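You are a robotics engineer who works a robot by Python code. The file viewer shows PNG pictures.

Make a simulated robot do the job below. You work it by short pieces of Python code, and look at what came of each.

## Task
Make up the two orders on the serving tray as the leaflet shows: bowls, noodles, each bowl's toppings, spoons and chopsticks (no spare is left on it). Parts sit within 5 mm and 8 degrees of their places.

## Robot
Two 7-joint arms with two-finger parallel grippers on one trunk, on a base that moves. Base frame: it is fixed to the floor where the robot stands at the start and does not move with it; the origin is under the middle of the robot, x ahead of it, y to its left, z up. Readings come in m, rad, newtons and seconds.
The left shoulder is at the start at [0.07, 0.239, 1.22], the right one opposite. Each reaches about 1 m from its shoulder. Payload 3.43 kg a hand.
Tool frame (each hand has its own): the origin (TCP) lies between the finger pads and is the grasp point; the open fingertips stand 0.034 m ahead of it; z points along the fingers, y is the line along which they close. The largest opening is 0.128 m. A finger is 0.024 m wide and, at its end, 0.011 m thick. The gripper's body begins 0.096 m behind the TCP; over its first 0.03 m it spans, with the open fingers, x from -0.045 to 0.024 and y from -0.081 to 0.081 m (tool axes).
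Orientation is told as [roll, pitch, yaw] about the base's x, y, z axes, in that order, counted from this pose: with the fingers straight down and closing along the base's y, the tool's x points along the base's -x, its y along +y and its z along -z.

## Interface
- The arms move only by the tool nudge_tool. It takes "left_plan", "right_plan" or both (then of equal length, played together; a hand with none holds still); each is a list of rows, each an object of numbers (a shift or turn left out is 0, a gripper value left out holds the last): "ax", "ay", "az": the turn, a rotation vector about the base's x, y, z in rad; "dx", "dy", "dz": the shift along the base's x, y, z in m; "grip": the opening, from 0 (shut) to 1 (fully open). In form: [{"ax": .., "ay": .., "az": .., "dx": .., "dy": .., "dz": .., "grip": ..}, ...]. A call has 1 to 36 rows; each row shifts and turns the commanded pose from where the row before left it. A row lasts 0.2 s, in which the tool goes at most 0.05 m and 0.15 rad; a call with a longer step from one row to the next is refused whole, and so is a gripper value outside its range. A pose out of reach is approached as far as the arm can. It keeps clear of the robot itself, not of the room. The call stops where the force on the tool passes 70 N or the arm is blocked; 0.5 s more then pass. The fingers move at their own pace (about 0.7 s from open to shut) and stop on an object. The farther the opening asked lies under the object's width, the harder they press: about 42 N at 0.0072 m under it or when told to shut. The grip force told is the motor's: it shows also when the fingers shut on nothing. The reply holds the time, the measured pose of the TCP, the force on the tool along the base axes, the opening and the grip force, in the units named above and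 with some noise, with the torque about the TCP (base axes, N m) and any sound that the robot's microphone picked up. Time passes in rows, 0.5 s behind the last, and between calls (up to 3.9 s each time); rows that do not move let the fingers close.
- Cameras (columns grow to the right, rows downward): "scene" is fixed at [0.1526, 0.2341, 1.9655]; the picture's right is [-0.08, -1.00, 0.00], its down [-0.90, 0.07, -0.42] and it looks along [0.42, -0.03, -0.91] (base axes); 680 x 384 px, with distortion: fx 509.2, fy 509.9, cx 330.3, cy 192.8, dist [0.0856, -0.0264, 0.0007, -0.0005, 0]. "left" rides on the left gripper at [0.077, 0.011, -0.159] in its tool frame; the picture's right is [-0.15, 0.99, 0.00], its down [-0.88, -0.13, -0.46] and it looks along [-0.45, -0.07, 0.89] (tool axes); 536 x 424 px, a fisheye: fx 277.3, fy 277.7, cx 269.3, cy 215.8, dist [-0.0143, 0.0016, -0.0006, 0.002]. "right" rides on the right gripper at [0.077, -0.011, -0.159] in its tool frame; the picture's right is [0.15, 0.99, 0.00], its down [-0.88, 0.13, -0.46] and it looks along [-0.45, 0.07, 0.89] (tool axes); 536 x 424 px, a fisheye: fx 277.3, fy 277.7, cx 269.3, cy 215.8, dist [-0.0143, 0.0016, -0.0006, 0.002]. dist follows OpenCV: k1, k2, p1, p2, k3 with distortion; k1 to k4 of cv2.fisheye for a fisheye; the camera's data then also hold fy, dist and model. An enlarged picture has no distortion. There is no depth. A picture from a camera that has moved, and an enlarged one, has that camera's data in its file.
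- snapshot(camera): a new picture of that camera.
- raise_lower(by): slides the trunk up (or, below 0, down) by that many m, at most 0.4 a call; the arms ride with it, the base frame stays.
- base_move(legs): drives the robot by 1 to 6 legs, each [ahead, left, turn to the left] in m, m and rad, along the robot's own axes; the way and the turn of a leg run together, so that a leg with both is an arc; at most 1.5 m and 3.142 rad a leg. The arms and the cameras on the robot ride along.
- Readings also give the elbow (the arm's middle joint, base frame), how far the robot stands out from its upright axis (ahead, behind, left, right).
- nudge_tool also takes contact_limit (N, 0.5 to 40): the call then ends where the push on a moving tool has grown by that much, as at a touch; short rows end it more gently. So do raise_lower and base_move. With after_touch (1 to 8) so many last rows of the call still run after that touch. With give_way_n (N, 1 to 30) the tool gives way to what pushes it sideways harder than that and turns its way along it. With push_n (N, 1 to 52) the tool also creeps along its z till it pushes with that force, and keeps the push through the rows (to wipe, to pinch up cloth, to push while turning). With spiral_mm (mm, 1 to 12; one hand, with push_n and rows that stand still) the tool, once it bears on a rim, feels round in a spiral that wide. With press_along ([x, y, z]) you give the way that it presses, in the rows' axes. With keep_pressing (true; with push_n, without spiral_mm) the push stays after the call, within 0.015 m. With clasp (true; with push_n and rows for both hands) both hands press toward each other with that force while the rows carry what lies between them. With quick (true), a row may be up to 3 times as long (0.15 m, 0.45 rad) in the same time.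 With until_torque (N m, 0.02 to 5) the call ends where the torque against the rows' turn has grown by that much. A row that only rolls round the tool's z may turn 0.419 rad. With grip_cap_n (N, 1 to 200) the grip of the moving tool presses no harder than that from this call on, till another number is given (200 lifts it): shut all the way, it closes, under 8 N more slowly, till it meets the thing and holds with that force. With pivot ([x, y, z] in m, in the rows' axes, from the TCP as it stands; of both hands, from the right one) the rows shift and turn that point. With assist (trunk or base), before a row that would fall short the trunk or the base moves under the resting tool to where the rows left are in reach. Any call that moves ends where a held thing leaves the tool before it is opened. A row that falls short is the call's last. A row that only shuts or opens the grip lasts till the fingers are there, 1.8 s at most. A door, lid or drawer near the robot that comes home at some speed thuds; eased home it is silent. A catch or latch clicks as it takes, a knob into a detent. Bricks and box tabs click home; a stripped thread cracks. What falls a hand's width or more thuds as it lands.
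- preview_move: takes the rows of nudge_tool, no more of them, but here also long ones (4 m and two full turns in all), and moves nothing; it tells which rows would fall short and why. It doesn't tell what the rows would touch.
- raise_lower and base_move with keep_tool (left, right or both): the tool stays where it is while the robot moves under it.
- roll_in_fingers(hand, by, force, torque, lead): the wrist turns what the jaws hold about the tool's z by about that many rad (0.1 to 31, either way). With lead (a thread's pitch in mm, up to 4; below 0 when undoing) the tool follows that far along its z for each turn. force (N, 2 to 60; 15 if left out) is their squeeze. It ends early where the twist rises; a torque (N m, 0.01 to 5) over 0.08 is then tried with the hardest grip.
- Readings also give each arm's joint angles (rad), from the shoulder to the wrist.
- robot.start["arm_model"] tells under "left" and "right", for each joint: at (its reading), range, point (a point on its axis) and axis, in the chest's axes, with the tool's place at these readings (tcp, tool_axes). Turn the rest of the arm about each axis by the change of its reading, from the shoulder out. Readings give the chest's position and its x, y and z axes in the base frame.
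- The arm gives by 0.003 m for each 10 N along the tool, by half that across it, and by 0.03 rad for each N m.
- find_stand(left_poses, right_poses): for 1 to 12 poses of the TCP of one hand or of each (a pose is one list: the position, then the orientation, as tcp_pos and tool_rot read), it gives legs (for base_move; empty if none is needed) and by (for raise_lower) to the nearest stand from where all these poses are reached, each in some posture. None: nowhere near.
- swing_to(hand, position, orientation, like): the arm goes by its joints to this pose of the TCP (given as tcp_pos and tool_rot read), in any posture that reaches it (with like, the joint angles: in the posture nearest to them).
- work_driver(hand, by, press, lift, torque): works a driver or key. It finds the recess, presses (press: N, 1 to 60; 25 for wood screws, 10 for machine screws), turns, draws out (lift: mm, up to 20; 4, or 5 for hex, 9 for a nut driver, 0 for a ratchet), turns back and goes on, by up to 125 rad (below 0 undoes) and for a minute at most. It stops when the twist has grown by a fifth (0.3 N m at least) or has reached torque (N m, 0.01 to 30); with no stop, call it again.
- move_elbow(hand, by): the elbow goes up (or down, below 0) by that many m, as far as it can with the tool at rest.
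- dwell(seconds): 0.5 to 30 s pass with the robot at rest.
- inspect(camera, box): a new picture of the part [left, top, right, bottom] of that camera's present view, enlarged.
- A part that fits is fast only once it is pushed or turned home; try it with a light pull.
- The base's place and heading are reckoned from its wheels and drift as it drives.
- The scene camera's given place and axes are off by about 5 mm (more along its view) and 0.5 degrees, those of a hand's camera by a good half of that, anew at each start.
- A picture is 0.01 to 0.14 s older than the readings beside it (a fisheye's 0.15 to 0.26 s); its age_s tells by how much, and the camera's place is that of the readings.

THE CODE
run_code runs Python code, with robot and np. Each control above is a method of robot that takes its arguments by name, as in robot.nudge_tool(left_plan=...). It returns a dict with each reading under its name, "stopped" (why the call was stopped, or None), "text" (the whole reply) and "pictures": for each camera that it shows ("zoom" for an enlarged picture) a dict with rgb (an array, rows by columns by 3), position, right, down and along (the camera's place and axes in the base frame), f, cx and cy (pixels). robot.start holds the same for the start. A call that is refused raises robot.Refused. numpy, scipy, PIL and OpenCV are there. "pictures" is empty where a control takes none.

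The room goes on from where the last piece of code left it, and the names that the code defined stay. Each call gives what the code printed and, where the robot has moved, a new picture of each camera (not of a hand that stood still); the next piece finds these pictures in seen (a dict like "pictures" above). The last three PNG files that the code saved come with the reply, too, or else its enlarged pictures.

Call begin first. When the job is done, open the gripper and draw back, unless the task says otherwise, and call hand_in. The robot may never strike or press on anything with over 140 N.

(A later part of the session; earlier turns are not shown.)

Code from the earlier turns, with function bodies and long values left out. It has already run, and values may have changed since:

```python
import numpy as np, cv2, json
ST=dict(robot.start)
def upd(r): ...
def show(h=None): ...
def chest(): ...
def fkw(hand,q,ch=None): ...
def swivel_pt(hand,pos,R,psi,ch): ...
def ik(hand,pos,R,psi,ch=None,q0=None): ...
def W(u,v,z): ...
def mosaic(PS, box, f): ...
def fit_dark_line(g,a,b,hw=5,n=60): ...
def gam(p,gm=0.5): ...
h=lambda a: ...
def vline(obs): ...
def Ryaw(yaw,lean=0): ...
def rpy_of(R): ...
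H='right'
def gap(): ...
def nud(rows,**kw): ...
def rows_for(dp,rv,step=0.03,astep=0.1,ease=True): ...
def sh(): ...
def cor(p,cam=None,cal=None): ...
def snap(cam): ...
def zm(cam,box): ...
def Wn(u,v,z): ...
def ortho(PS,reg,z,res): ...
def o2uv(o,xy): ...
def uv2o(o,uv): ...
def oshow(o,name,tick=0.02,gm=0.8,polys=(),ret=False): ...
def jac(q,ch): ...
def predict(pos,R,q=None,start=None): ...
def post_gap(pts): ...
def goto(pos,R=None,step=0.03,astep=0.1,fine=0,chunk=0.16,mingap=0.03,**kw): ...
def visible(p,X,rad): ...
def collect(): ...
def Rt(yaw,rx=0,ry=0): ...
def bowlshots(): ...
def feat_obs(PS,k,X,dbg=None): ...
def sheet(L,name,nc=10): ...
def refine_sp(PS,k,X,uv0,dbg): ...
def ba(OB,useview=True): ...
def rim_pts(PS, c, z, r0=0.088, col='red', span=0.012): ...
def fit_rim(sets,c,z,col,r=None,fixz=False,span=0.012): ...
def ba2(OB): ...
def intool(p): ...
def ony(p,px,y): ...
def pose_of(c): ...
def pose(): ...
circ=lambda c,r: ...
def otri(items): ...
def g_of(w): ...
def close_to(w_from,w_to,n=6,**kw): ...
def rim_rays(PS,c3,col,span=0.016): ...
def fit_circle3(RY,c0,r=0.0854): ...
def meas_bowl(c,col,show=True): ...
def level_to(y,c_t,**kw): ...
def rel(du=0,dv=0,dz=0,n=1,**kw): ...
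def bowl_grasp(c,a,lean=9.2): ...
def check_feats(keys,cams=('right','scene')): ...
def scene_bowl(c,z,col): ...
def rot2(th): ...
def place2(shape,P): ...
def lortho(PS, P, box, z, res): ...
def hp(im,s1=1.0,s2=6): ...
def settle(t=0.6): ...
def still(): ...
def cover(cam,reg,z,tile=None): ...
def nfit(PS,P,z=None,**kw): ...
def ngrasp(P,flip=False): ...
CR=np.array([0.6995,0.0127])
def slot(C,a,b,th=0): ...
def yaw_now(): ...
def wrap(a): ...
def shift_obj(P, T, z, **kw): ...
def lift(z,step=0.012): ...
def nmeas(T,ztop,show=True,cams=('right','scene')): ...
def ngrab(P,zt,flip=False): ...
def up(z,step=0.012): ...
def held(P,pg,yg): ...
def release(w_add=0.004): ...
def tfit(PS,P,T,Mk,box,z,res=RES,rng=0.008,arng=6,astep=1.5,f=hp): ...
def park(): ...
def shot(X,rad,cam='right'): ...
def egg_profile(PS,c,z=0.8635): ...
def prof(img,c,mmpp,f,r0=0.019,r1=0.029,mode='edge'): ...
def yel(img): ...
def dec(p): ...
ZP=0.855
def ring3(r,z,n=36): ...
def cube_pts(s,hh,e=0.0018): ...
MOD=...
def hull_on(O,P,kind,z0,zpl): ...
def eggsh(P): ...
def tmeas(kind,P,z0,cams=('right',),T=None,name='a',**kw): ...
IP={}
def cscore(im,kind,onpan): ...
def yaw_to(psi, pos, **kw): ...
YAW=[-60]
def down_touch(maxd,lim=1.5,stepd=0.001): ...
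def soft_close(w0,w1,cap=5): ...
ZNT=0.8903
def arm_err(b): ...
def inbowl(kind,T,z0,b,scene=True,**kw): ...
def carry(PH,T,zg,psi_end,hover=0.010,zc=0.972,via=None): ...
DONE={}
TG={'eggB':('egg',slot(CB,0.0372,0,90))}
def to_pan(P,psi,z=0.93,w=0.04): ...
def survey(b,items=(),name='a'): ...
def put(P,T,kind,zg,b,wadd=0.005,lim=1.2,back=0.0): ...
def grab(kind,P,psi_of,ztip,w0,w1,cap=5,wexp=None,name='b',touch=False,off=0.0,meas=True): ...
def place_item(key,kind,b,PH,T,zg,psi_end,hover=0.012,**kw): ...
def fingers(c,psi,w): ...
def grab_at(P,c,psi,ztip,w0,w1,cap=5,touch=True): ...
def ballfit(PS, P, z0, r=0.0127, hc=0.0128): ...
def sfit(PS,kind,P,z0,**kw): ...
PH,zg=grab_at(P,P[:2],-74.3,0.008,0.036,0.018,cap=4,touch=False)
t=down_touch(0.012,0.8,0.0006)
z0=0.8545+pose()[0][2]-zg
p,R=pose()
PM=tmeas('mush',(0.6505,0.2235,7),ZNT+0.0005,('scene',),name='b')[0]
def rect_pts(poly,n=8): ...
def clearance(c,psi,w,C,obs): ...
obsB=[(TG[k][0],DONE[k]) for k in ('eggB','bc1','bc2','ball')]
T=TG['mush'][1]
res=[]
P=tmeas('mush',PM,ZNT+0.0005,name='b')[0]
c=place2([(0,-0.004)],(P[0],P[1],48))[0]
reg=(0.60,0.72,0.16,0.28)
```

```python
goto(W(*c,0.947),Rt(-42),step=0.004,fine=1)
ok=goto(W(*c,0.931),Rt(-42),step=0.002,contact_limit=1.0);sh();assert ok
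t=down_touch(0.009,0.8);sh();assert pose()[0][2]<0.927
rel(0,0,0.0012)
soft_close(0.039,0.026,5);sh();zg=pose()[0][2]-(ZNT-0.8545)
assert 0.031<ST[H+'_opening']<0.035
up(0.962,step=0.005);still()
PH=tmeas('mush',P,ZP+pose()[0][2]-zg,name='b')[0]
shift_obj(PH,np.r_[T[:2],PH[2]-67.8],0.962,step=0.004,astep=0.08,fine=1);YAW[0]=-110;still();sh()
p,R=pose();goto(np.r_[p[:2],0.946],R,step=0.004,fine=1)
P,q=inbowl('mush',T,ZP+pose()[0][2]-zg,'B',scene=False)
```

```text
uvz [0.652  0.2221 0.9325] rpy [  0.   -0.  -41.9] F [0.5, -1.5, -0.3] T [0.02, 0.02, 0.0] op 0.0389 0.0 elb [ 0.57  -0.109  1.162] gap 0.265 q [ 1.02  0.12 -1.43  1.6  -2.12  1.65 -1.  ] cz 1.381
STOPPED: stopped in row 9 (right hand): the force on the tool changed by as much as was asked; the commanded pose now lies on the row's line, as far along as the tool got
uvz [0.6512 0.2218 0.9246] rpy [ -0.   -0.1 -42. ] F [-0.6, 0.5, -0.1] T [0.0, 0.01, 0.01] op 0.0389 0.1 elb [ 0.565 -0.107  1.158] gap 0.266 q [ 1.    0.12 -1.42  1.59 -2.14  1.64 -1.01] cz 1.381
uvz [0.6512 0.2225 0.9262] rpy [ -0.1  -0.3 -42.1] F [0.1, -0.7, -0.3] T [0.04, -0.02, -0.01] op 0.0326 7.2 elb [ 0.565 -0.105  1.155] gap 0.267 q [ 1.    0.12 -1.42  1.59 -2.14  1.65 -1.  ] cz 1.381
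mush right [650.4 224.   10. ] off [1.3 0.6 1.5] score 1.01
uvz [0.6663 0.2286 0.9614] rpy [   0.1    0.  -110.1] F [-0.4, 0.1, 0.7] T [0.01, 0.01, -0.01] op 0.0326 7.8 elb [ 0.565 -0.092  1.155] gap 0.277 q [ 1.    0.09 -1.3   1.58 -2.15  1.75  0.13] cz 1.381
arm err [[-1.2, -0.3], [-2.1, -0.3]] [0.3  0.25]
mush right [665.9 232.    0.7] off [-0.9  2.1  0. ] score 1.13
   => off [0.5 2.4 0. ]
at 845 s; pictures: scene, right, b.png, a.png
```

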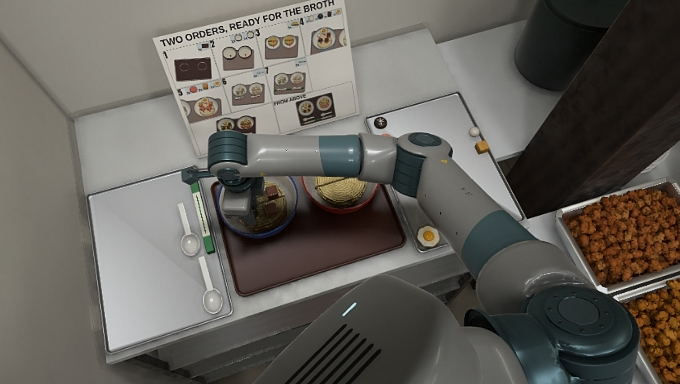

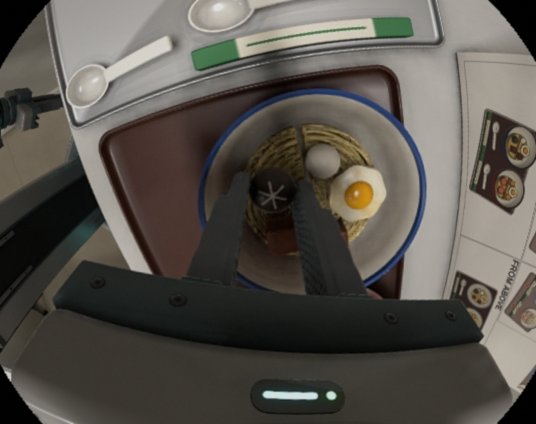

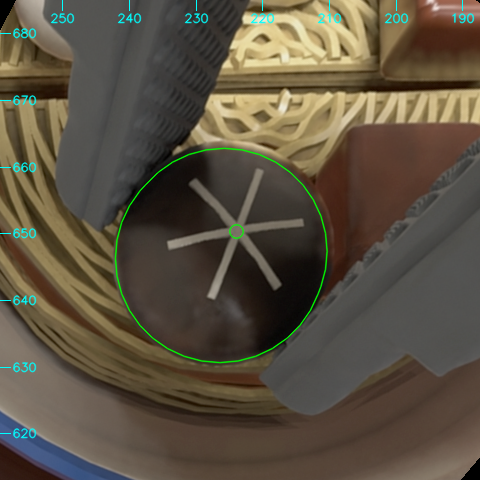

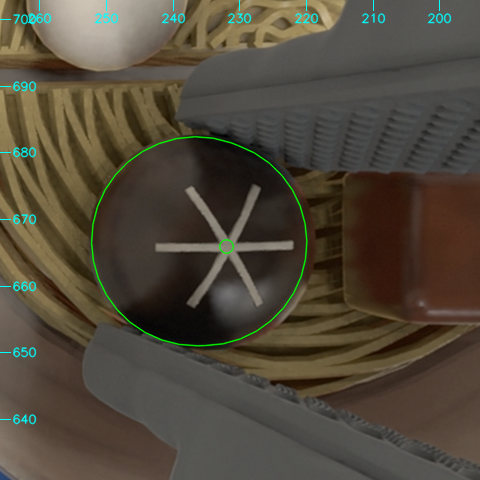

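```python
rel(-0.0005,-0.0022,0);
ok=rel(0,0,-0.009,6,contact_limit=1.0);still()
P,q=inbowl('mush',T,ZP+pose()[0][2]-zg,'B',scene=False)
DONE['mush']=put(P,T,'mush',zg,'B',wadd=0.0045,lim=1.0,back=0.0004)
P=IP['oc1'].copy()
to_pan(np.array([0.515,-0.14,0]),-90,w=0.004)
survey('B',['eggB','bc1','bc2','mush','ball'],'a')
```

```text
arm err [[0.0, -0.3], [-0.9, -0.3]] [0.3  0.24]
mush right [666.5 228.4   0.7] off [-0.3 -1.5  0. ] score 1.14
   => off [-0.2 -1.2  0. ]
STOPPED: stopped in row 10 (right hand): the force on the tool changed by as much as was asked; the commanded pose now lies on the row's line, as far along as the tool got
uvz [0.6638 0.2286 0.9258] rpy [   0.1   -0.  -110.1] F [-0.3, 0.0, -0.4] T [-0.01, -0.02, 0.02] op 0.0326 7.5 elb [ 0.558 -0.09   1.142] gap 0.278 q [ 0.96  0.09 -1.34  1.53 -2.19  1.69  0.11] cz 1.381
set-down height 0.8899 True
arm err [[0.0, -0.3], [-0.6, -0.6]] [0.33 0.45]
mush right [666.7 230.1   0.7] off [-0.1  0.2  0. ] score 1.17
   => off [0.3 0.7 0. ]
uvz [ 0.5154 -0.1407  0.9297] rpy [  0.1   0.3 -90. ] F [0.0, 0.1, -0.6] T [0.02, 0.0, -0.05] op 0.0041 0.1 elb [ 0.343 -0.433  1.17 ] gap 0.074 q [ 0.52  1.   -1.01  2.29 -2.19  1.61 -0.46] cz 1.383
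noodle off [ 0.3 -0.3  0. ] 0.3
noodle off [ 0.  -0.3  0.4] 0.49
egg scene [735.6 208.7  91.7] off [ 1.2 -0.1  1. ] score 0.87
bc scene [707.3 174.5   0.7] off [-1.8  1.4  0. ] score 0.92
bc scene [666.5 186.7   0.7] off [-0.9  0.6  0. ] score 0.88
mush scene [667.1 231.    0.7] off [0.3 1.  0. ] score 1.18
ball scene [708.6 243.6   0.7] off [ 0.3 -0.3  0. ] score 0.45
at 871 s; pictures: scene, right, a.png
```

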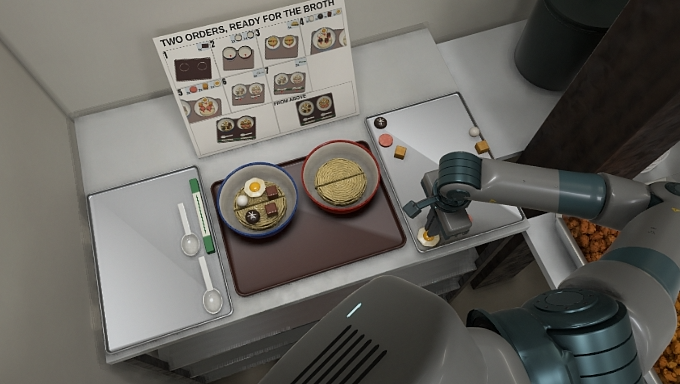

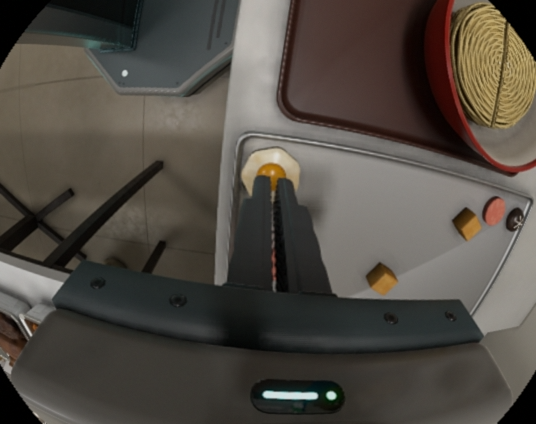

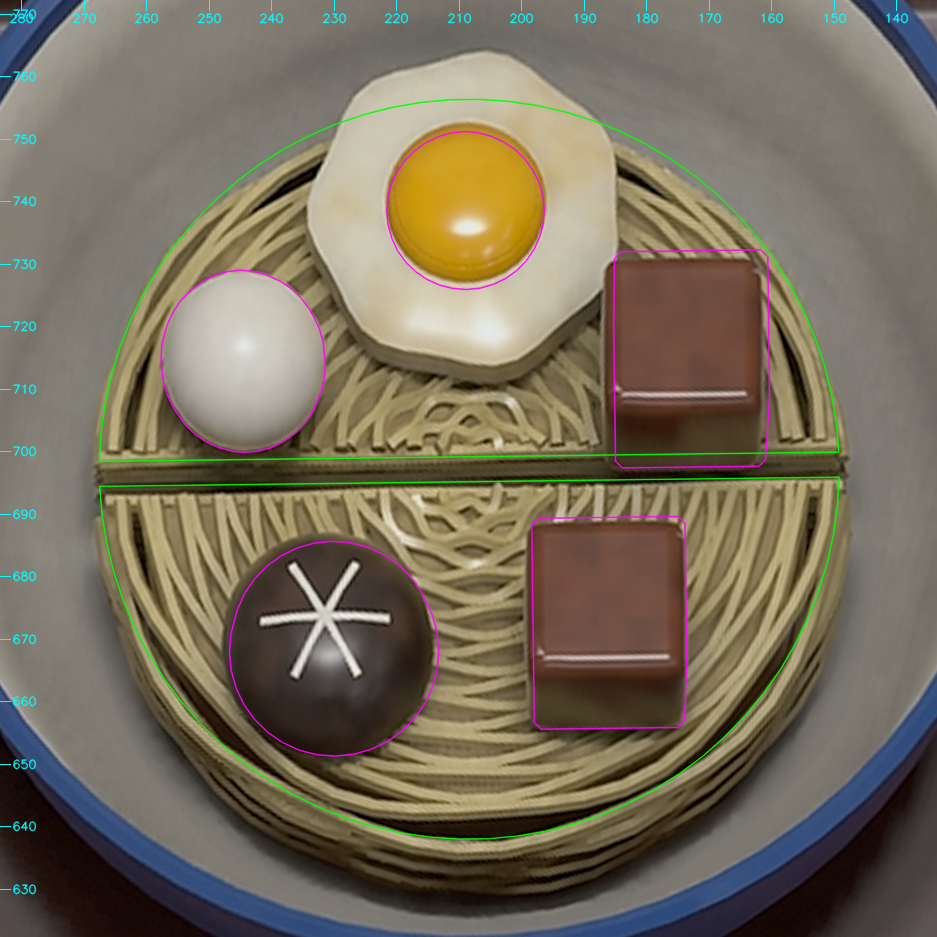

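```python
nud([dict(grip=g_of(0.027))])
goto(W(0.5158,-0.1400,0.908),Rt(-90),step=0.006,fine=1)
t=down_touch(0.018,1.0);sh();print('top',pose()[0][2]-0.034-0.8543)
def drag(du,dv,f=2.0,n=12):
    nud([{}]*4,push_n=f,keep_pressing=True);d=W(du,dv,0)/n
    nud([dict(dx=float(d[0]),dy=float(d[1]))]*n+[{}]*2,push_n=f);sh()
    nud([dict(dz=0.0015)]*3)
drag(0.02,-0.02)
p,R=pose();goto(np.r_[p[:2],0.92],R,step=0.008);nud([dict(grip=g_of(0.056))])
P=tmeas('egg',(0.533,-0.158,-20),ZP,name='a',rng=0.012)[0]
```

```text
STOPPED: stopped in row 14 (right hand): the force on the tool changed by as much as was asked; the commanded pose now lies on the row's line, as far along as the tool got
uvz [ 0.5155 -0.1374  0.8968] rpy [  0.    0.1 -90.2] F [0.0, -0.6, 0.4] T [0.01, 0.04, 0.0] op 0.0269 0.1 elb [ 0.337 -0.424  1.153] gap 0.081 q [ 0.48  0.97 -1.04  2.23 -2.26  1.57 -0.48] cz 1.383
top 0.008547797828222348
uvz [ 0.5365 -0.1584  0.8974] rpy [ -0.    0.  -90.1] F [-0.5, 0.6, 2.2] T [-0.02, 0.01, 0.01] op 0.0271 0.1 elb [ 0.341 -0.428  1.166] gap 0.072 q [ 0.51  0.99 -1.02  2.17 -2.22  1.53 -0.55] cz 1.381
egg right [ 536.4 -160.1  -20. ] off [ 3.4 -2.1  0. ] score 0.91
at 885 s; pictures: scene, right, a.png
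```

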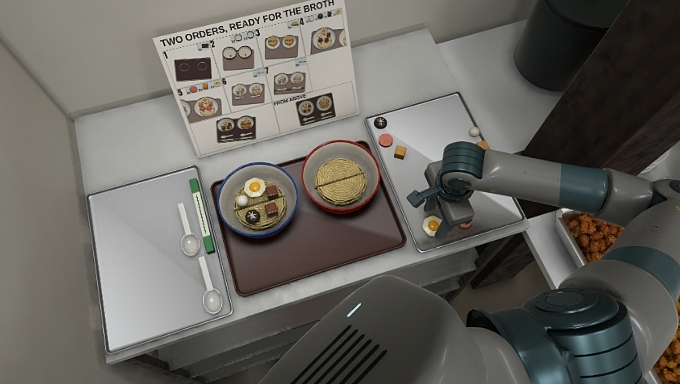

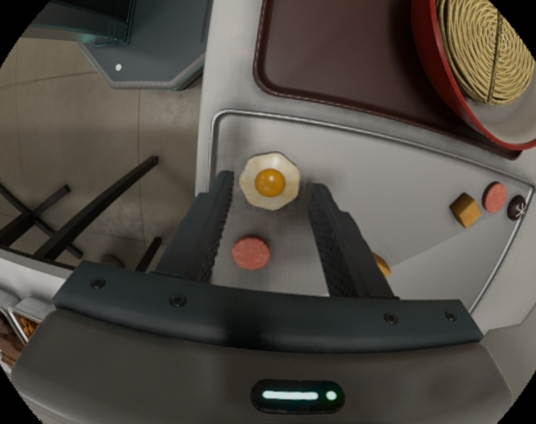

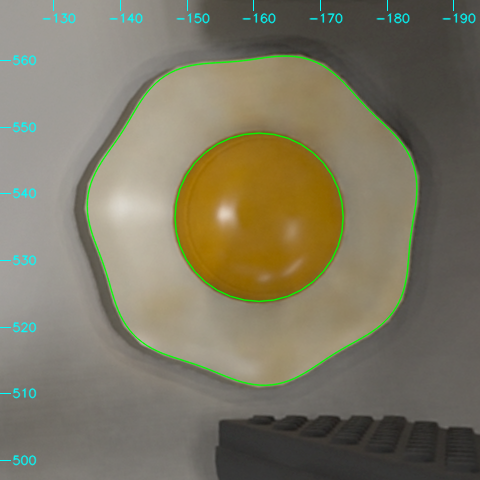

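```python
survey('R',[],'b')
P[2]+=2*51.43;psi=P[2]-90
c=place2([(0.0006,0)],P)[0]
yaw_to(psi,W(*c,0.92));P=tmeas('egg',P,ZP,name='b')[0];c=place2([(0.0006,0)],P)[0]
PH,zg=grab_at(P,c,psi,0.0015,0.056,0.040)
assert 0.047<ST[H+'_opening']<0.051
PH=tmeas('egg',PH,ZP+pose()[0][2]-zg,name='b')[0]
TG['eggR']=('egg',slot(CR,0.0372,0,90));T=slot(CR,0.0378,0,90)
place_item('eggR','egg','R',PH,T,zg,0.7,back=0.0008,lim=1.0)
```

```text
noodle off [-0.9  0.3 -0.8] 0.91
noodle off [-0.6 -0.6  0. ] 0.85
egg right [ 536.1 -160.1   81.9] off [-0.3  0.  -1. ] score 0.93
STOPPED: stopped in row 11 (right hand): the force on the tool changed by as much as was asked; the commanded pose now lies on the row's line, as far along as the tool got
uvz [ 0.536  -0.1587  0.8876] rpy [ 0.   0.2 -7.1] F [-0.5, 0.2, -0.2] T [0.01, 0.0, 0.03] op 0.0559 0.1 elb [ 0.359 -0.437  1.195] gap 0.054 q [ 0.66  1.03 -1.24  2.15 -2.2   1.42 -1.93] cz 1.381
uvz [ 0.5353 -0.1593  0.89  ] rpy [ 0.1  0.3 -7.1] F [-0.1, 0.0, -0.3] T [-0.03, 0.02, -0.03] op 0.0488 4.9 elb [ 0.358 -0.44   1.195] gap 0.054 q [ 0.66  1.03 -1.24  2.15 -2.19  1.42 -1.94] cz 1.381
uvz [ 0.537  -0.159   0.9103] rpy [ 0.1  0.3 -7.1] F [0.1, 0.7, 0.1] T [0.01, -0.03, -0.01] op 0.0488 4.3 elb [ 0.362 -0.441  1.202] gap 0.051 q [ 0.69  1.05 -1.23  2.19 -2.16  1.46 -1.92] cz 1.381
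egg right [ 537.3 -158.8   80.9] off [-0.6  0.3 -1. ] score 0.93
uvz [0.7368 0.0147 0.9384] rpy [-0.2  0.2  2.8] F [1.1, 0.0, -0.2] T [-0.01, 0.01, 0.0] op 0.0488 4.3 elb [ 0.528 -0.252  1.164] gap 0.119 q [ 0.95  0.46 -1.17  1.6  -2.12  1.66 -2.2 ] cz 1.383
arm err [[-0.6, 0.9], [-1.5, 0.9]] [0.47 0.88]
egg right [737.   14.6  92.7] off [-0.3  1.5  2. ] score 0.94
   => off [1.1 0.6 2. ]
STOPPED: stopped in row 11 (right hand): the force on the tool changed by as much as was asked; the commanded pose now lies on the row's line, as far along as the tool got
uvz [0.7337 0.0134 0.9266] rpy [-0.1  0.2  1. ] F [-0.3, -0.5, -0.5] T [-0.03, -0.01, -0.02] op 0.0488 4.1 elb [ 0.525 -0.252  1.156] gap 0.119 q [ 0.93  0.46 -1.18  1.59 -2.13  1.65 -2.17] cz 1.383
set-down height 0.891 True
arm err [[-1.5, 0.3], [-1.5, 0.3]] [0.56 0.87]
egg right [735.4  13.2  90.7] off [-1.9  0.   0. ] score 0.94
   => off [-0.4 -0.3  0. ]
at 924 s; pictures: scene, right, c.png, b.png, a.png
```

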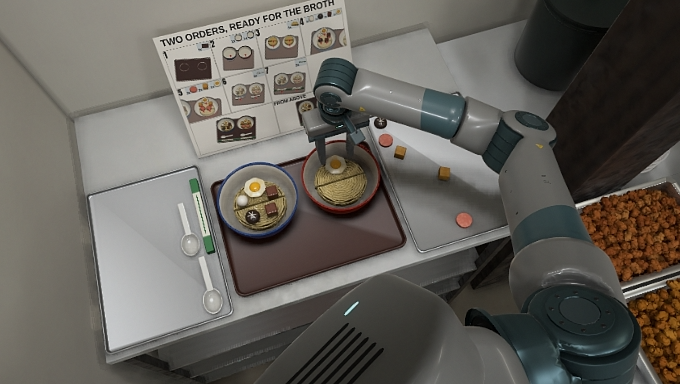

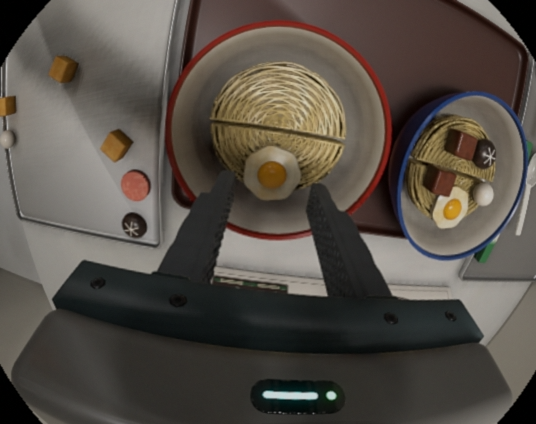

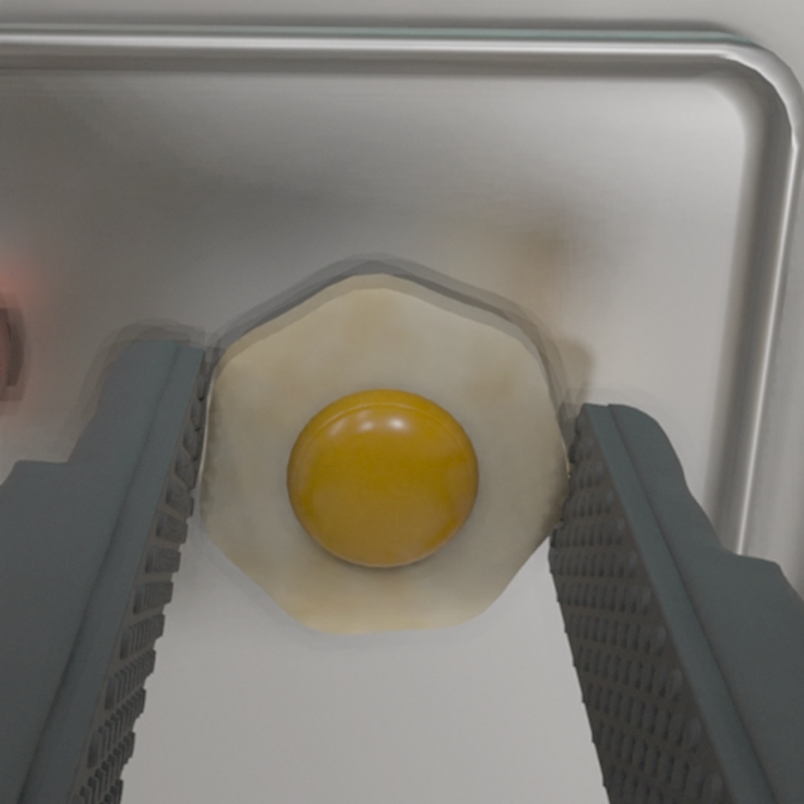

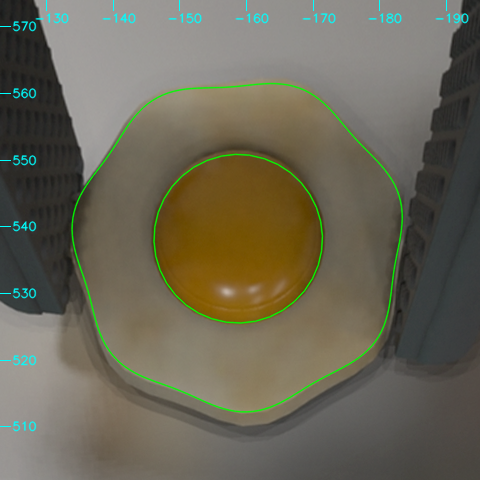

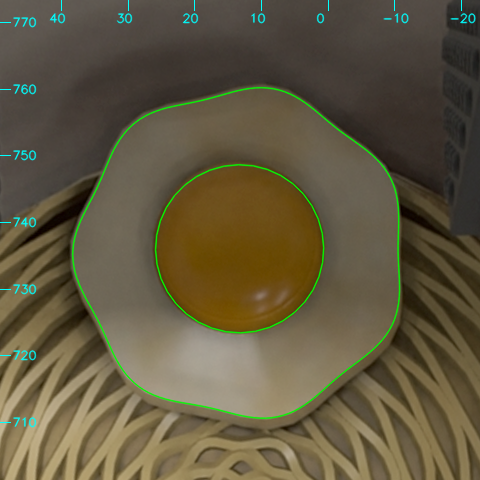

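```python
to_pan(IP['oc1'],-125,w=0.035)
survey('R',['eggR'],'b')
PH,zg=grab('oc',IP['oc1'],lambda P:P[2]-90,0.0115,0.035,0.016,4,0.0237)
TG['oc1']=('oc',slot(CR,0.0115,-0.0354));T=slot(CR,0.0113,-0.0362)
place_item('oc1','oc','R',PH,T,zg,-89.3,hover=0.013,lim=1.0)
```

```text
uvz [ 0.7353 -0.1528  0.9302] rpy [   0.3    0.1 -124.7] F [-0.1, 0.0, -0.3] T [0.04, -0.02, -0.01] op 0.0347 0.1 elb [ 0.454 -0.337  1.146] gap 0.044 q [ 0.75  0.68 -0.86  1.62 -2.18  1.7  -0.3 ] cz 1.382
noodle off [-0.9  0.3 -0.8] 0.59
noodle off [-0.6 -0.6  0. ] 0.85
egg scene [737.3  12.7  90.7] off [ 0.6 -0.4  0. ] score 0.88
oc right [ 735.6 -154.1  -37. ] off [-0.2 -1.2 -2. ] score 0.94
uvz [ 0.7353 -0.1545  0.9009] rpy [   0.1    0.  -126.7] F [0.5, 0.3, 0.2] T [0.02, -0.01, -0.01] op 0.0235 5.1 elb [ 0.449 -0.333  1.133] gap 0.050 q [ 0.72  0.67 -0.87  1.57 -2.2   1.64 -0.29] cz 1.382
uvz [ 0.711  -0.0234  0.9497] rpy [ -0.1   0.3 -89.2] F [0.2, -0.8, 0.1] T [-0.02, -0.05, -0.01] op 0.0235 5.2 elb [ 0.501 -0.285  1.151] gap 0.083 q [ 0.88  0.55 -1.08  1.73 -2.13  1.73 -0.6 ] cz 1.383
arm err [[-1.2, 0.9], [-1.5, 0.9]] [0.49 0.85]
oc right [711.3 -22.    2.7] off [0.  1.4 2. ] score 0.96
   => off [1.5 0.5 2. ]
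STOPPED: stopped in row 12 (right hand): the force on the tool changed by as much as was asked; the commanded pose now lies on the row's line, as far along as the tool got
uvz [ 0.7089 -0.0254  0.9384] rpy [ -0.1   0.2 -89.3] F [0.4, 0.0, 0.6] T [-0.01, -0.01, -0.01] op 0.0235 5.1 elb [ 0.497 -0.29   1.146] gap 0.083 q [ 0.86  0.55 -1.09  1.72 -2.15  1.7  -0.61] cz 1.383
set-down height 0.892 True
arm err [[0.6, 0.6], [-0.0, 0.6]] [0.51 0.85]
oc right [710.5 -22.9  -1.3] off [-0.8  0.5 -2. ] score 0.99
   => off [-0.9 -0.1 -2. ]
at 965 s; pictures: scene, right, b.png, c.png, a.png
```

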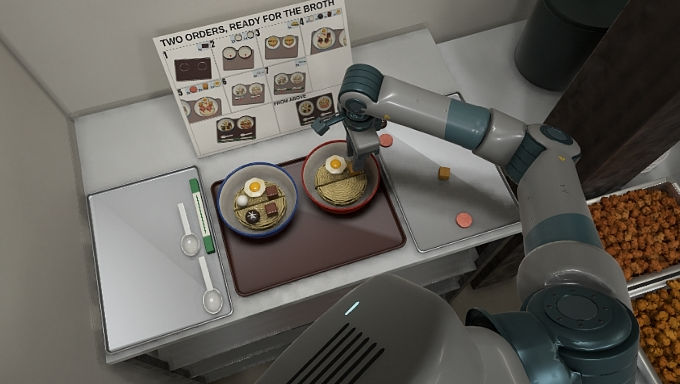

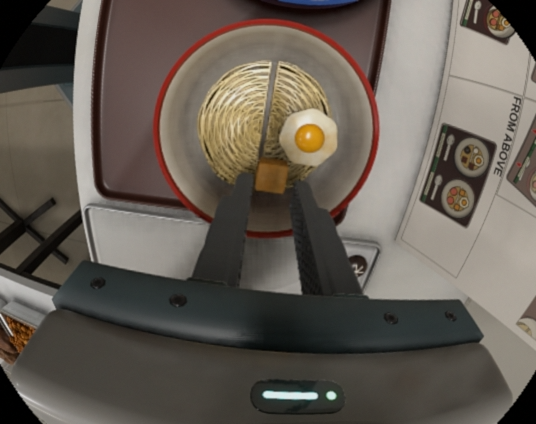

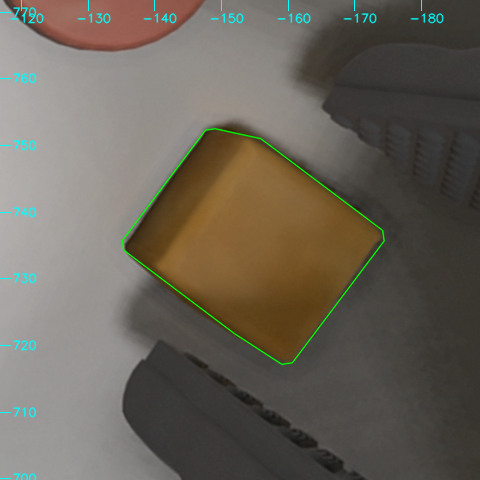

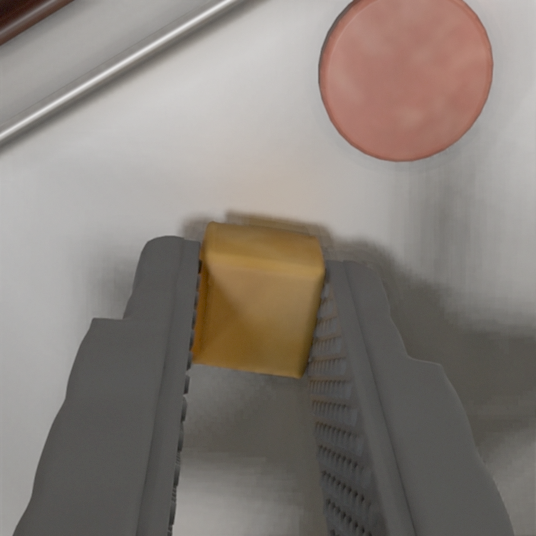

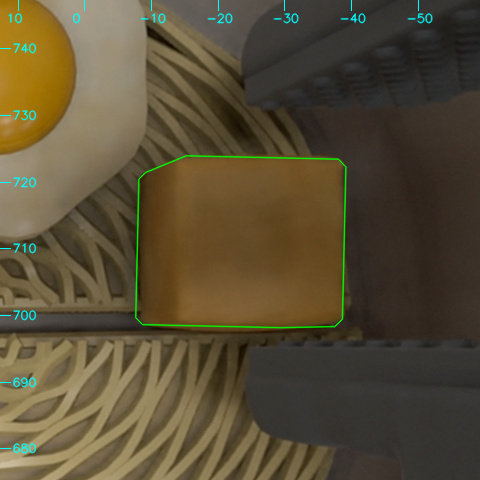

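```python
P=IP['oc2'].copy();P[2]=-27
to_pan(P,-117,w=0.035)
survey('R',['eggR','oc1'],'b')
PH,zg=grab('oc',P,lambda P:P[2]-90,0.0115,0.035,0.016,4,0.0237)
TG['oc2']=('oc',slot(CR,0.0115,0.0354));T=slot(CR,0.0115,0.0357)
place_item('oc2','oc','R',PH,T,zg,-89.3,hover=0.013,lim=1.0)
to_pan(IP['ham2'],-89.3,w=0.044)
survey('R',['eggR','oc1','oc2'],'a')
```

```text
uvz [ 0.6519 -0.2334  0.9292] rpy [   0.2   -0.4 -117.2] F [-0.6, 0.4, -0.5] T [-0.01, 0.04, 0.01] op 0.0347 0.0 elb [ 0.362 -0.401  1.14 ] gap 0.042 q [ 0.49  0.87 -0.63  1.84 -2.17  1.71 -0.48] cz 1.383
noodle off [-0.9  0.3 -0.4] 0.43
noodle off [-0.6 -0.6  0. ] 0.85
egg scene [737.3  12.7  89.7] off [ 0.6 -0.4 -1. ] score 0.88
oc scene [709.8 -23.3   2.7] off [-1.7 -0.8  2. ] score 0.97
oc right [ 651.  -232.5  -29. ] off [-0.5  0.6 -2. ] score 0.92
uvz [ 0.6516 -0.2323  0.8993] rpy [  -0.1   -0.3 -119.2] F [0.5, -0.2, 0.5] T [-0.04, 0.0, 0.02] op 0.0237 5.1 elb [ 0.358 -0.391  1.13 ] gap 0.048 q [ 0.47  0.85 -0.65  1.79 -2.2   1.66 -0.48] cz 1.383
uvz [0.7094 0.0478 0.9478] rpy [ -0.1  -0.1 -89.6] F [0.4, 0.1, -0.1] T [0.0, 0.02, -0.06] op 0.0237 5.0 elb [ 0.53  -0.24   1.152] gap 0.133 q [ 0.93  0.43 -1.17  1.69 -2.14  1.72 -0.48] cz 1.383
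arm err [[-0.3, -0.3], [-1.2, -0.6]] [0.21 0.59]
oc right [709.5  47.    1.7] off [-1.1 -1.5  1. ] score 0.94
   => off [ 0.1 -0.9  1. ]
STOPPED: stopped in row 11 (right hand): the force on the tool changed by as much as was asked; the commanded pose now lies on the row's line, as far along as the tool got
uvz [0.7102 0.0495 0.9369] rpy [ -0.   -0.1 -89.6] F [0.2, -0.6, 0.4] T [0.03, -0.03, -0.01] op 0.0237 5.7 elb [ 0.527 -0.234  1.149] gap 0.135 q [ 0.92  0.42 -1.18  1.67 -2.15  1.7  -0.49] cz 1.383
set-down height 0.8921 True
arm err [[0.0, -0.3], [-0.6, -0.3]] [0.26 0.58]
oc right [709.8  47.5  -2.3] off [-0.8 -1.1 -3. ] score 0.99
   => off [-0.2 -0.7 -3. ]
uvz [ 0.5283 -0.2333  0.9307] rpy [ -0.   -0.1 -89.1] F [-0.4, 0.1, -0.7] T [0.02, 0.03, 0.01] op 0.0437 0.1 elb [ 0.271 -0.449  1.165] gap 0.085 q [ 0.2   1.05 -0.54  2.19 -2.16  1.63 -0.8 ] cz 1.381
noodle off [-0.9  0.3 -0.4] 0.26
noodle off [-0.6 -0.6  0. ] 0.85
egg scene [737.3  12.7  89.7] off [ 0.6 -0.4 -1. ] score 0.88
oc scene [710.1 -23.5   1.7] off [-1.4 -0.9  1. ] score 0.97
oc scene [710.1  47.6   1.7] off [-0.5 -0.6  1. ] score 0.97
at 1016 s; pictures: scene, right, b.png, c.png, a.png
```

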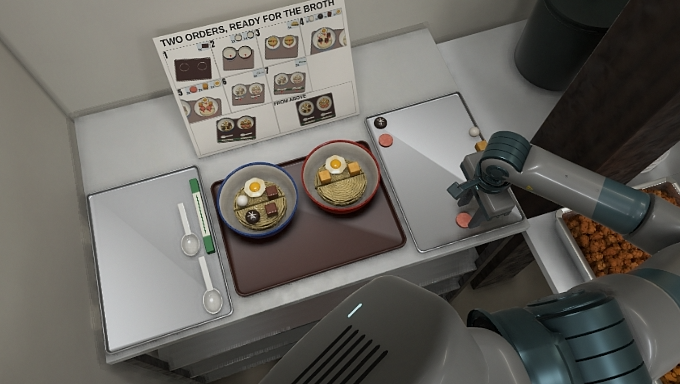

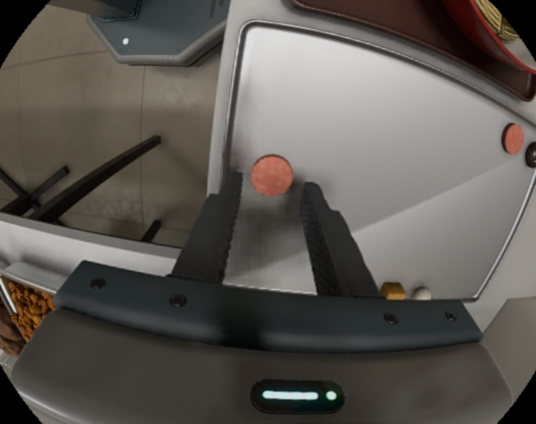

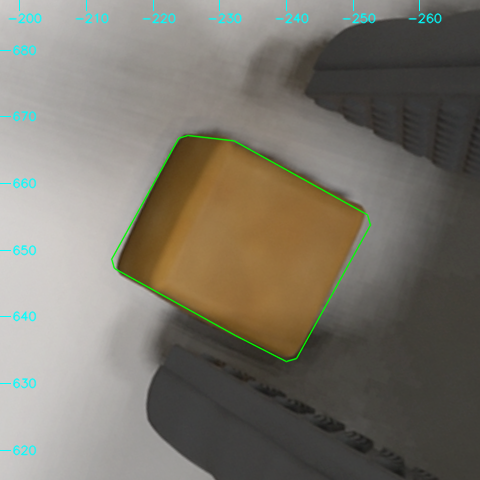

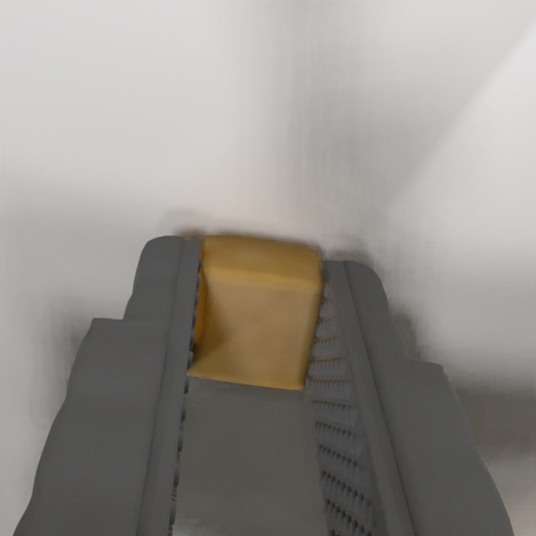

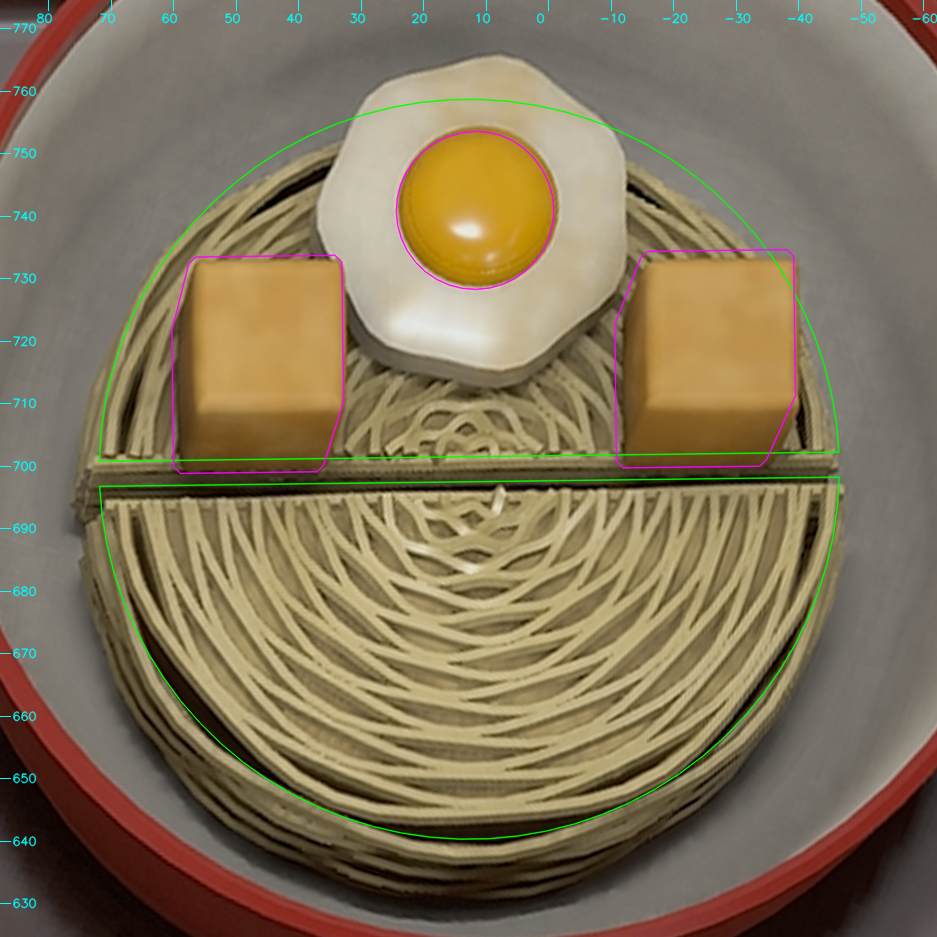

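```python
TG['ham2']=('ham',slot(CR,-0.0301,-0.0219));TG['ham1']=('ham',slot(CR,-0.0301,0.0219))
obsR=[(TG[k][0],DONE[k]) for k in ('eggR','oc1','oc2')]
print([(psi,round(clearance(TG['ham2'][1][:2],psi,0.0395,CR,obsR)*1000,1)) for psi in range(-180,0,10)])
print([(psi,round(clearance(TG['ham1'][1][:2],psi,0.0395,CR,obsR+[TG['ham2']])*1000,1)) for psi in range(-180,0,10)])
P=tmeas('ham',IP['ham2'],ZP,name='b')[0]
yaw_to(-30,W(P[0],P[1],0.925));P=tmeas('ham',P,ZP,name='b')[0]
PH,zg=grab_at(P,P[:2],-30,0.0025,0.044,0.027)
assert 0.032<ST[H+'_opening']<0.037
```

```text
[(-180, np.float64(11.1)), (-170, np.float64(11.8)), (-160, np.float64(6.8)), (-150, np.float64(2.6)), (-140, np.float64(0.0)), (-130, np.float64(0.0)), (-120, np.float64(0.0)), (-110, np.float64(0.0)), (-100, np.float64(0.0)), (-90, np.float64(0.0)), (-80, np.float64(0.0)), (-70, np.float64(0.0)), (-60, np.float64(4.0)), (-50, np.float64(7.8)), (-40, np.float64(8.5)), (-30, np.float64(8.3)), (-20, np.float64(8.7)), (-10, np.float64(9.6))]
[(-180, np.float64(-4.7)), (-170, np.float64(-5.3)), (-160, np.float64(-6.9)), (-150, np.float64(-5.6)), (-140, np.float64(-1.3)), (-130, np.float64(3.9)), (-120, np.float64(3.6)), (-110, np.float64(0.0)), (-100, np.float64(0.0)), (-90, np.float64(0.0)), (-80, np.float64(0.0)), (-70, np.float64(0.0)), (-60, np.float64(0.0)), (-50, np.float64(0.0)), (-40, np.float64(-0.6)), (-30, np.float64(-5.1)), (-20, np.float64(-7.0)), (-10, np.float64(-5.5))]
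ham right [ 528.8 -233.3    0. ] off [ 0.6 -0.5  0. ] score 1.0
ham right [ 529.2 -232.1    0. ] off [0.5 1.2 0. ] score 1.0
STOPPED: stopped in row 9 (right hand): the force on the tool changed by as much as was asked; the commanded pose now lies on the row's line, as far along as the tool got
uvz [ 0.5273 -0.231   0.8879] rpy [ -0.4  -0.2 -29.9] F [-0.4, 0.0, -0.8] T [0.02, -0.02, 0.02] op 0.0437 0.0 elb [ 0.28  -0.457  1.182] gap 0.079 q [ 0.28  1.09 -0.77  2.11 -2.2   1.47 -1.79] cz 1.381
uvz [ 0.5276 -0.2294  0.8905] rpy [ -0.4   0.4 -29.9] F [-0.4, -0.3, 0.8] T [0.03, -0.02, 0.01] op 0.0354 3.5 elb [ 0.282 -0.455  1.183] gap 0.078 q [ 0.29  1.09 -0.77  2.11 -2.19  1.48 -1.8 ] cz 1.381
uvz [ 0.5276 -0.2295  0.9078] rpy [ -0.3   0.3 -29.9] F [0.8, -0.4, 0.2] T [0.02, 0.01, 0.01] op 0.0354 4.3 elb [ 0.288 -0.461  1.185] gap 0.077 q [ 0.31  1.1  -0.76  2.15 -2.16  1.51 -1.78] cz 1.381
at 1035 s; pictures: scene, right, b.png, c.png
```

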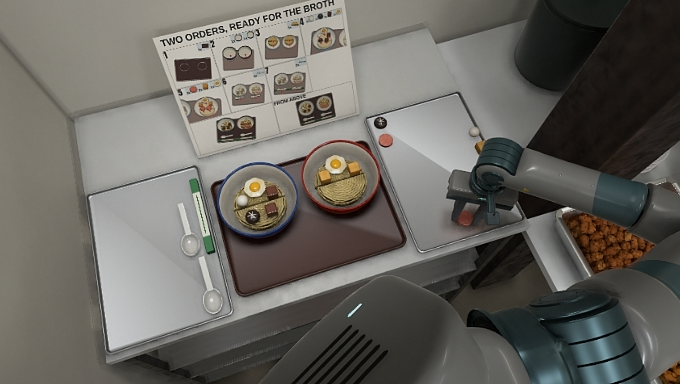

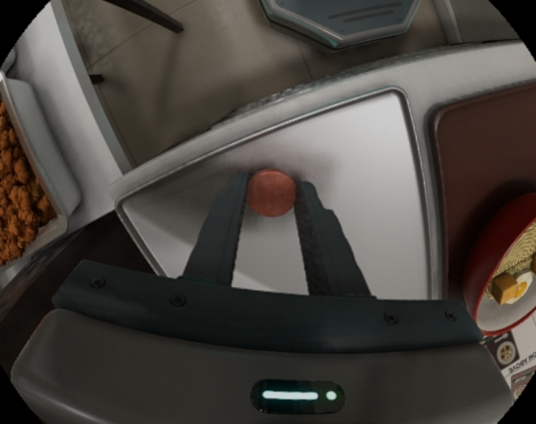

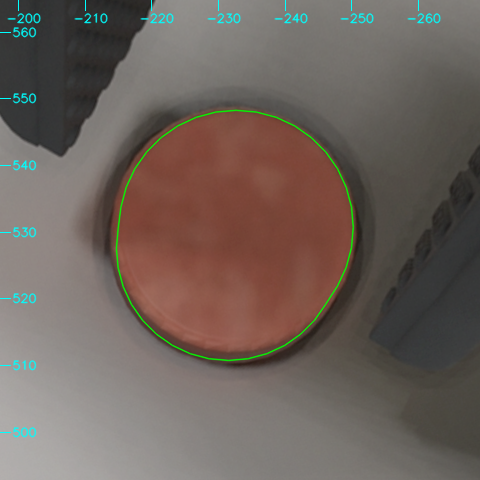

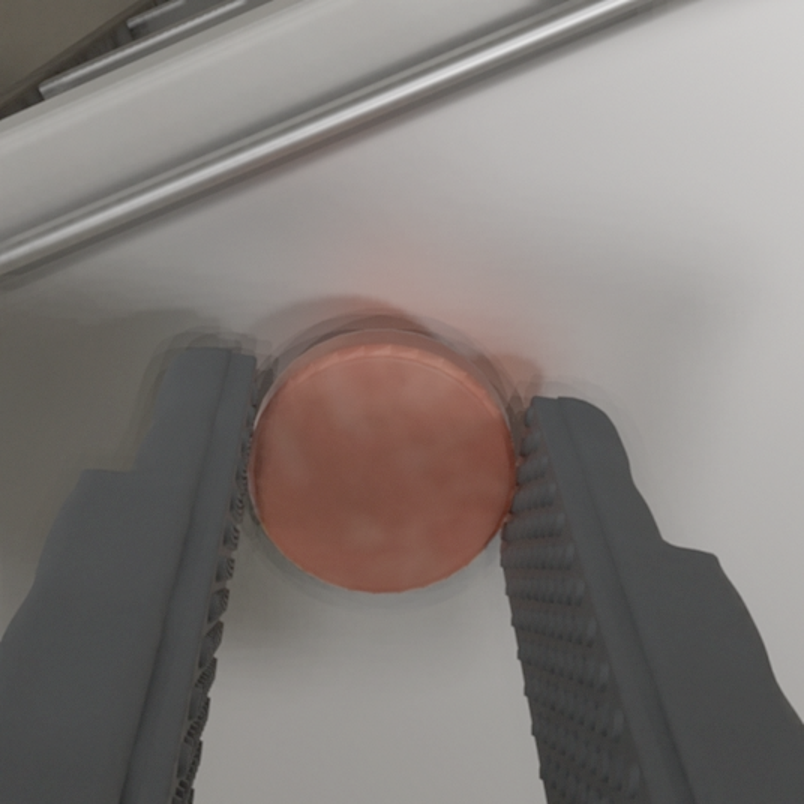

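```python
MOD['ham']=np.r_[ring3(0.0177,0),ring3(0.0177,0.0095)]
T=TG['ham2'][1].copy();PH[2]=T[2]-20
place_item('ham2','ham','R',PH,T,zg,-10,hover=0.012,lim=1.0,wadd=0.0045)
P=IP['ham1'].copy()
to_pan(P,-90,w=0.004)
survey('R',['eggR','oc1','oc2','ham2'],'b')
P=tmeas('ham',P,ZP,('scene',),name='c')[0]
```

```text
uvz [ 0.6659 -0.0108  0.9376] rpy [-0.1 -0.2 -9.9] F [0.1, -0.1, 0.3] T [0.03, 0.0, 0.06] op 0.0354 3.4 elb [ 0.49  -0.3    1.144] gap 0.074 q [ 0.84  0.58 -1.14  1.87 -2.15  1.71 -1.87] cz 1.382
arm err [[-1.2, -0.3], [-1.2, -0.0]] [0.2  0.48]
ham right [665.8 -10.9   0.7] off [-3.9 -1.4  0. ] score 0.99
   => off [-2.7 -1.3  0. ]
STOPPED: stopped in row 10 (right hand): the force on the tool changed by as much as was asked; the commanded pose now lies on the row's line, as far along as the tool got
uvz [ 0.6698 -0.0094  0.9287] rpy [-0.1 -0.3 -9.9] F [-0.6, 0.0, -0.1] T [-0.04, -0.01, -0.03] op 0.0354 3.4 elb [ 0.49  -0.296  1.14 ] gap 0.075 q [ 0.84  0.57 -1.15  1.84 -2.16  1.69 -1.88] cz 1.383
set-down height 0.8927 True
arm err [[-1.2, 1.2], [-1.5, 1.2]] [0.2  0.64]
ham right [669.1  -8.5   0.7] off [-0.6  1.1  0. ] score 1.0
   => off [ 0.9 -0.1  0. ]
uvz [ 0.7825 -0.1321  0.9294] rpy [ -0.1  -0.  -89.7] F [-1.1, 0.4, -0.1] T [0.0, 0.02, 0.05] op 0.0048 0.0 elb [ 0.483 -0.291  1.135] gap 0.079 q [ 0.8   0.55 -0.8   1.44 -2.25  1.73 -1.01] cz 1.382
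noodle off [-0.9  0.3 -0.4] 0.26
noodle off [-0.6 -0.6  0. ] 0.66
egg scene [737.3  12.7  89.7] off [ 0.6 -0.4 -1. ] score 0.88
oc scene [709.8 -23.5   2.7] off [-1.7 -0.9  2. ] score 0.98
oc scene [710.1  47.6   1.7] off [-0.5 -0.6  1. ] score 0.98
ham scene [670.6  -9.7   0.7] off [ 0.9 -0.2  0. ] score 0.98
ham scene [ 783.2 -133.5    0. ] off [ 0.  -0.2  0. ] score 0.61
at 1066 s; pictures: scene, right, a.png, b.png, c.png
```

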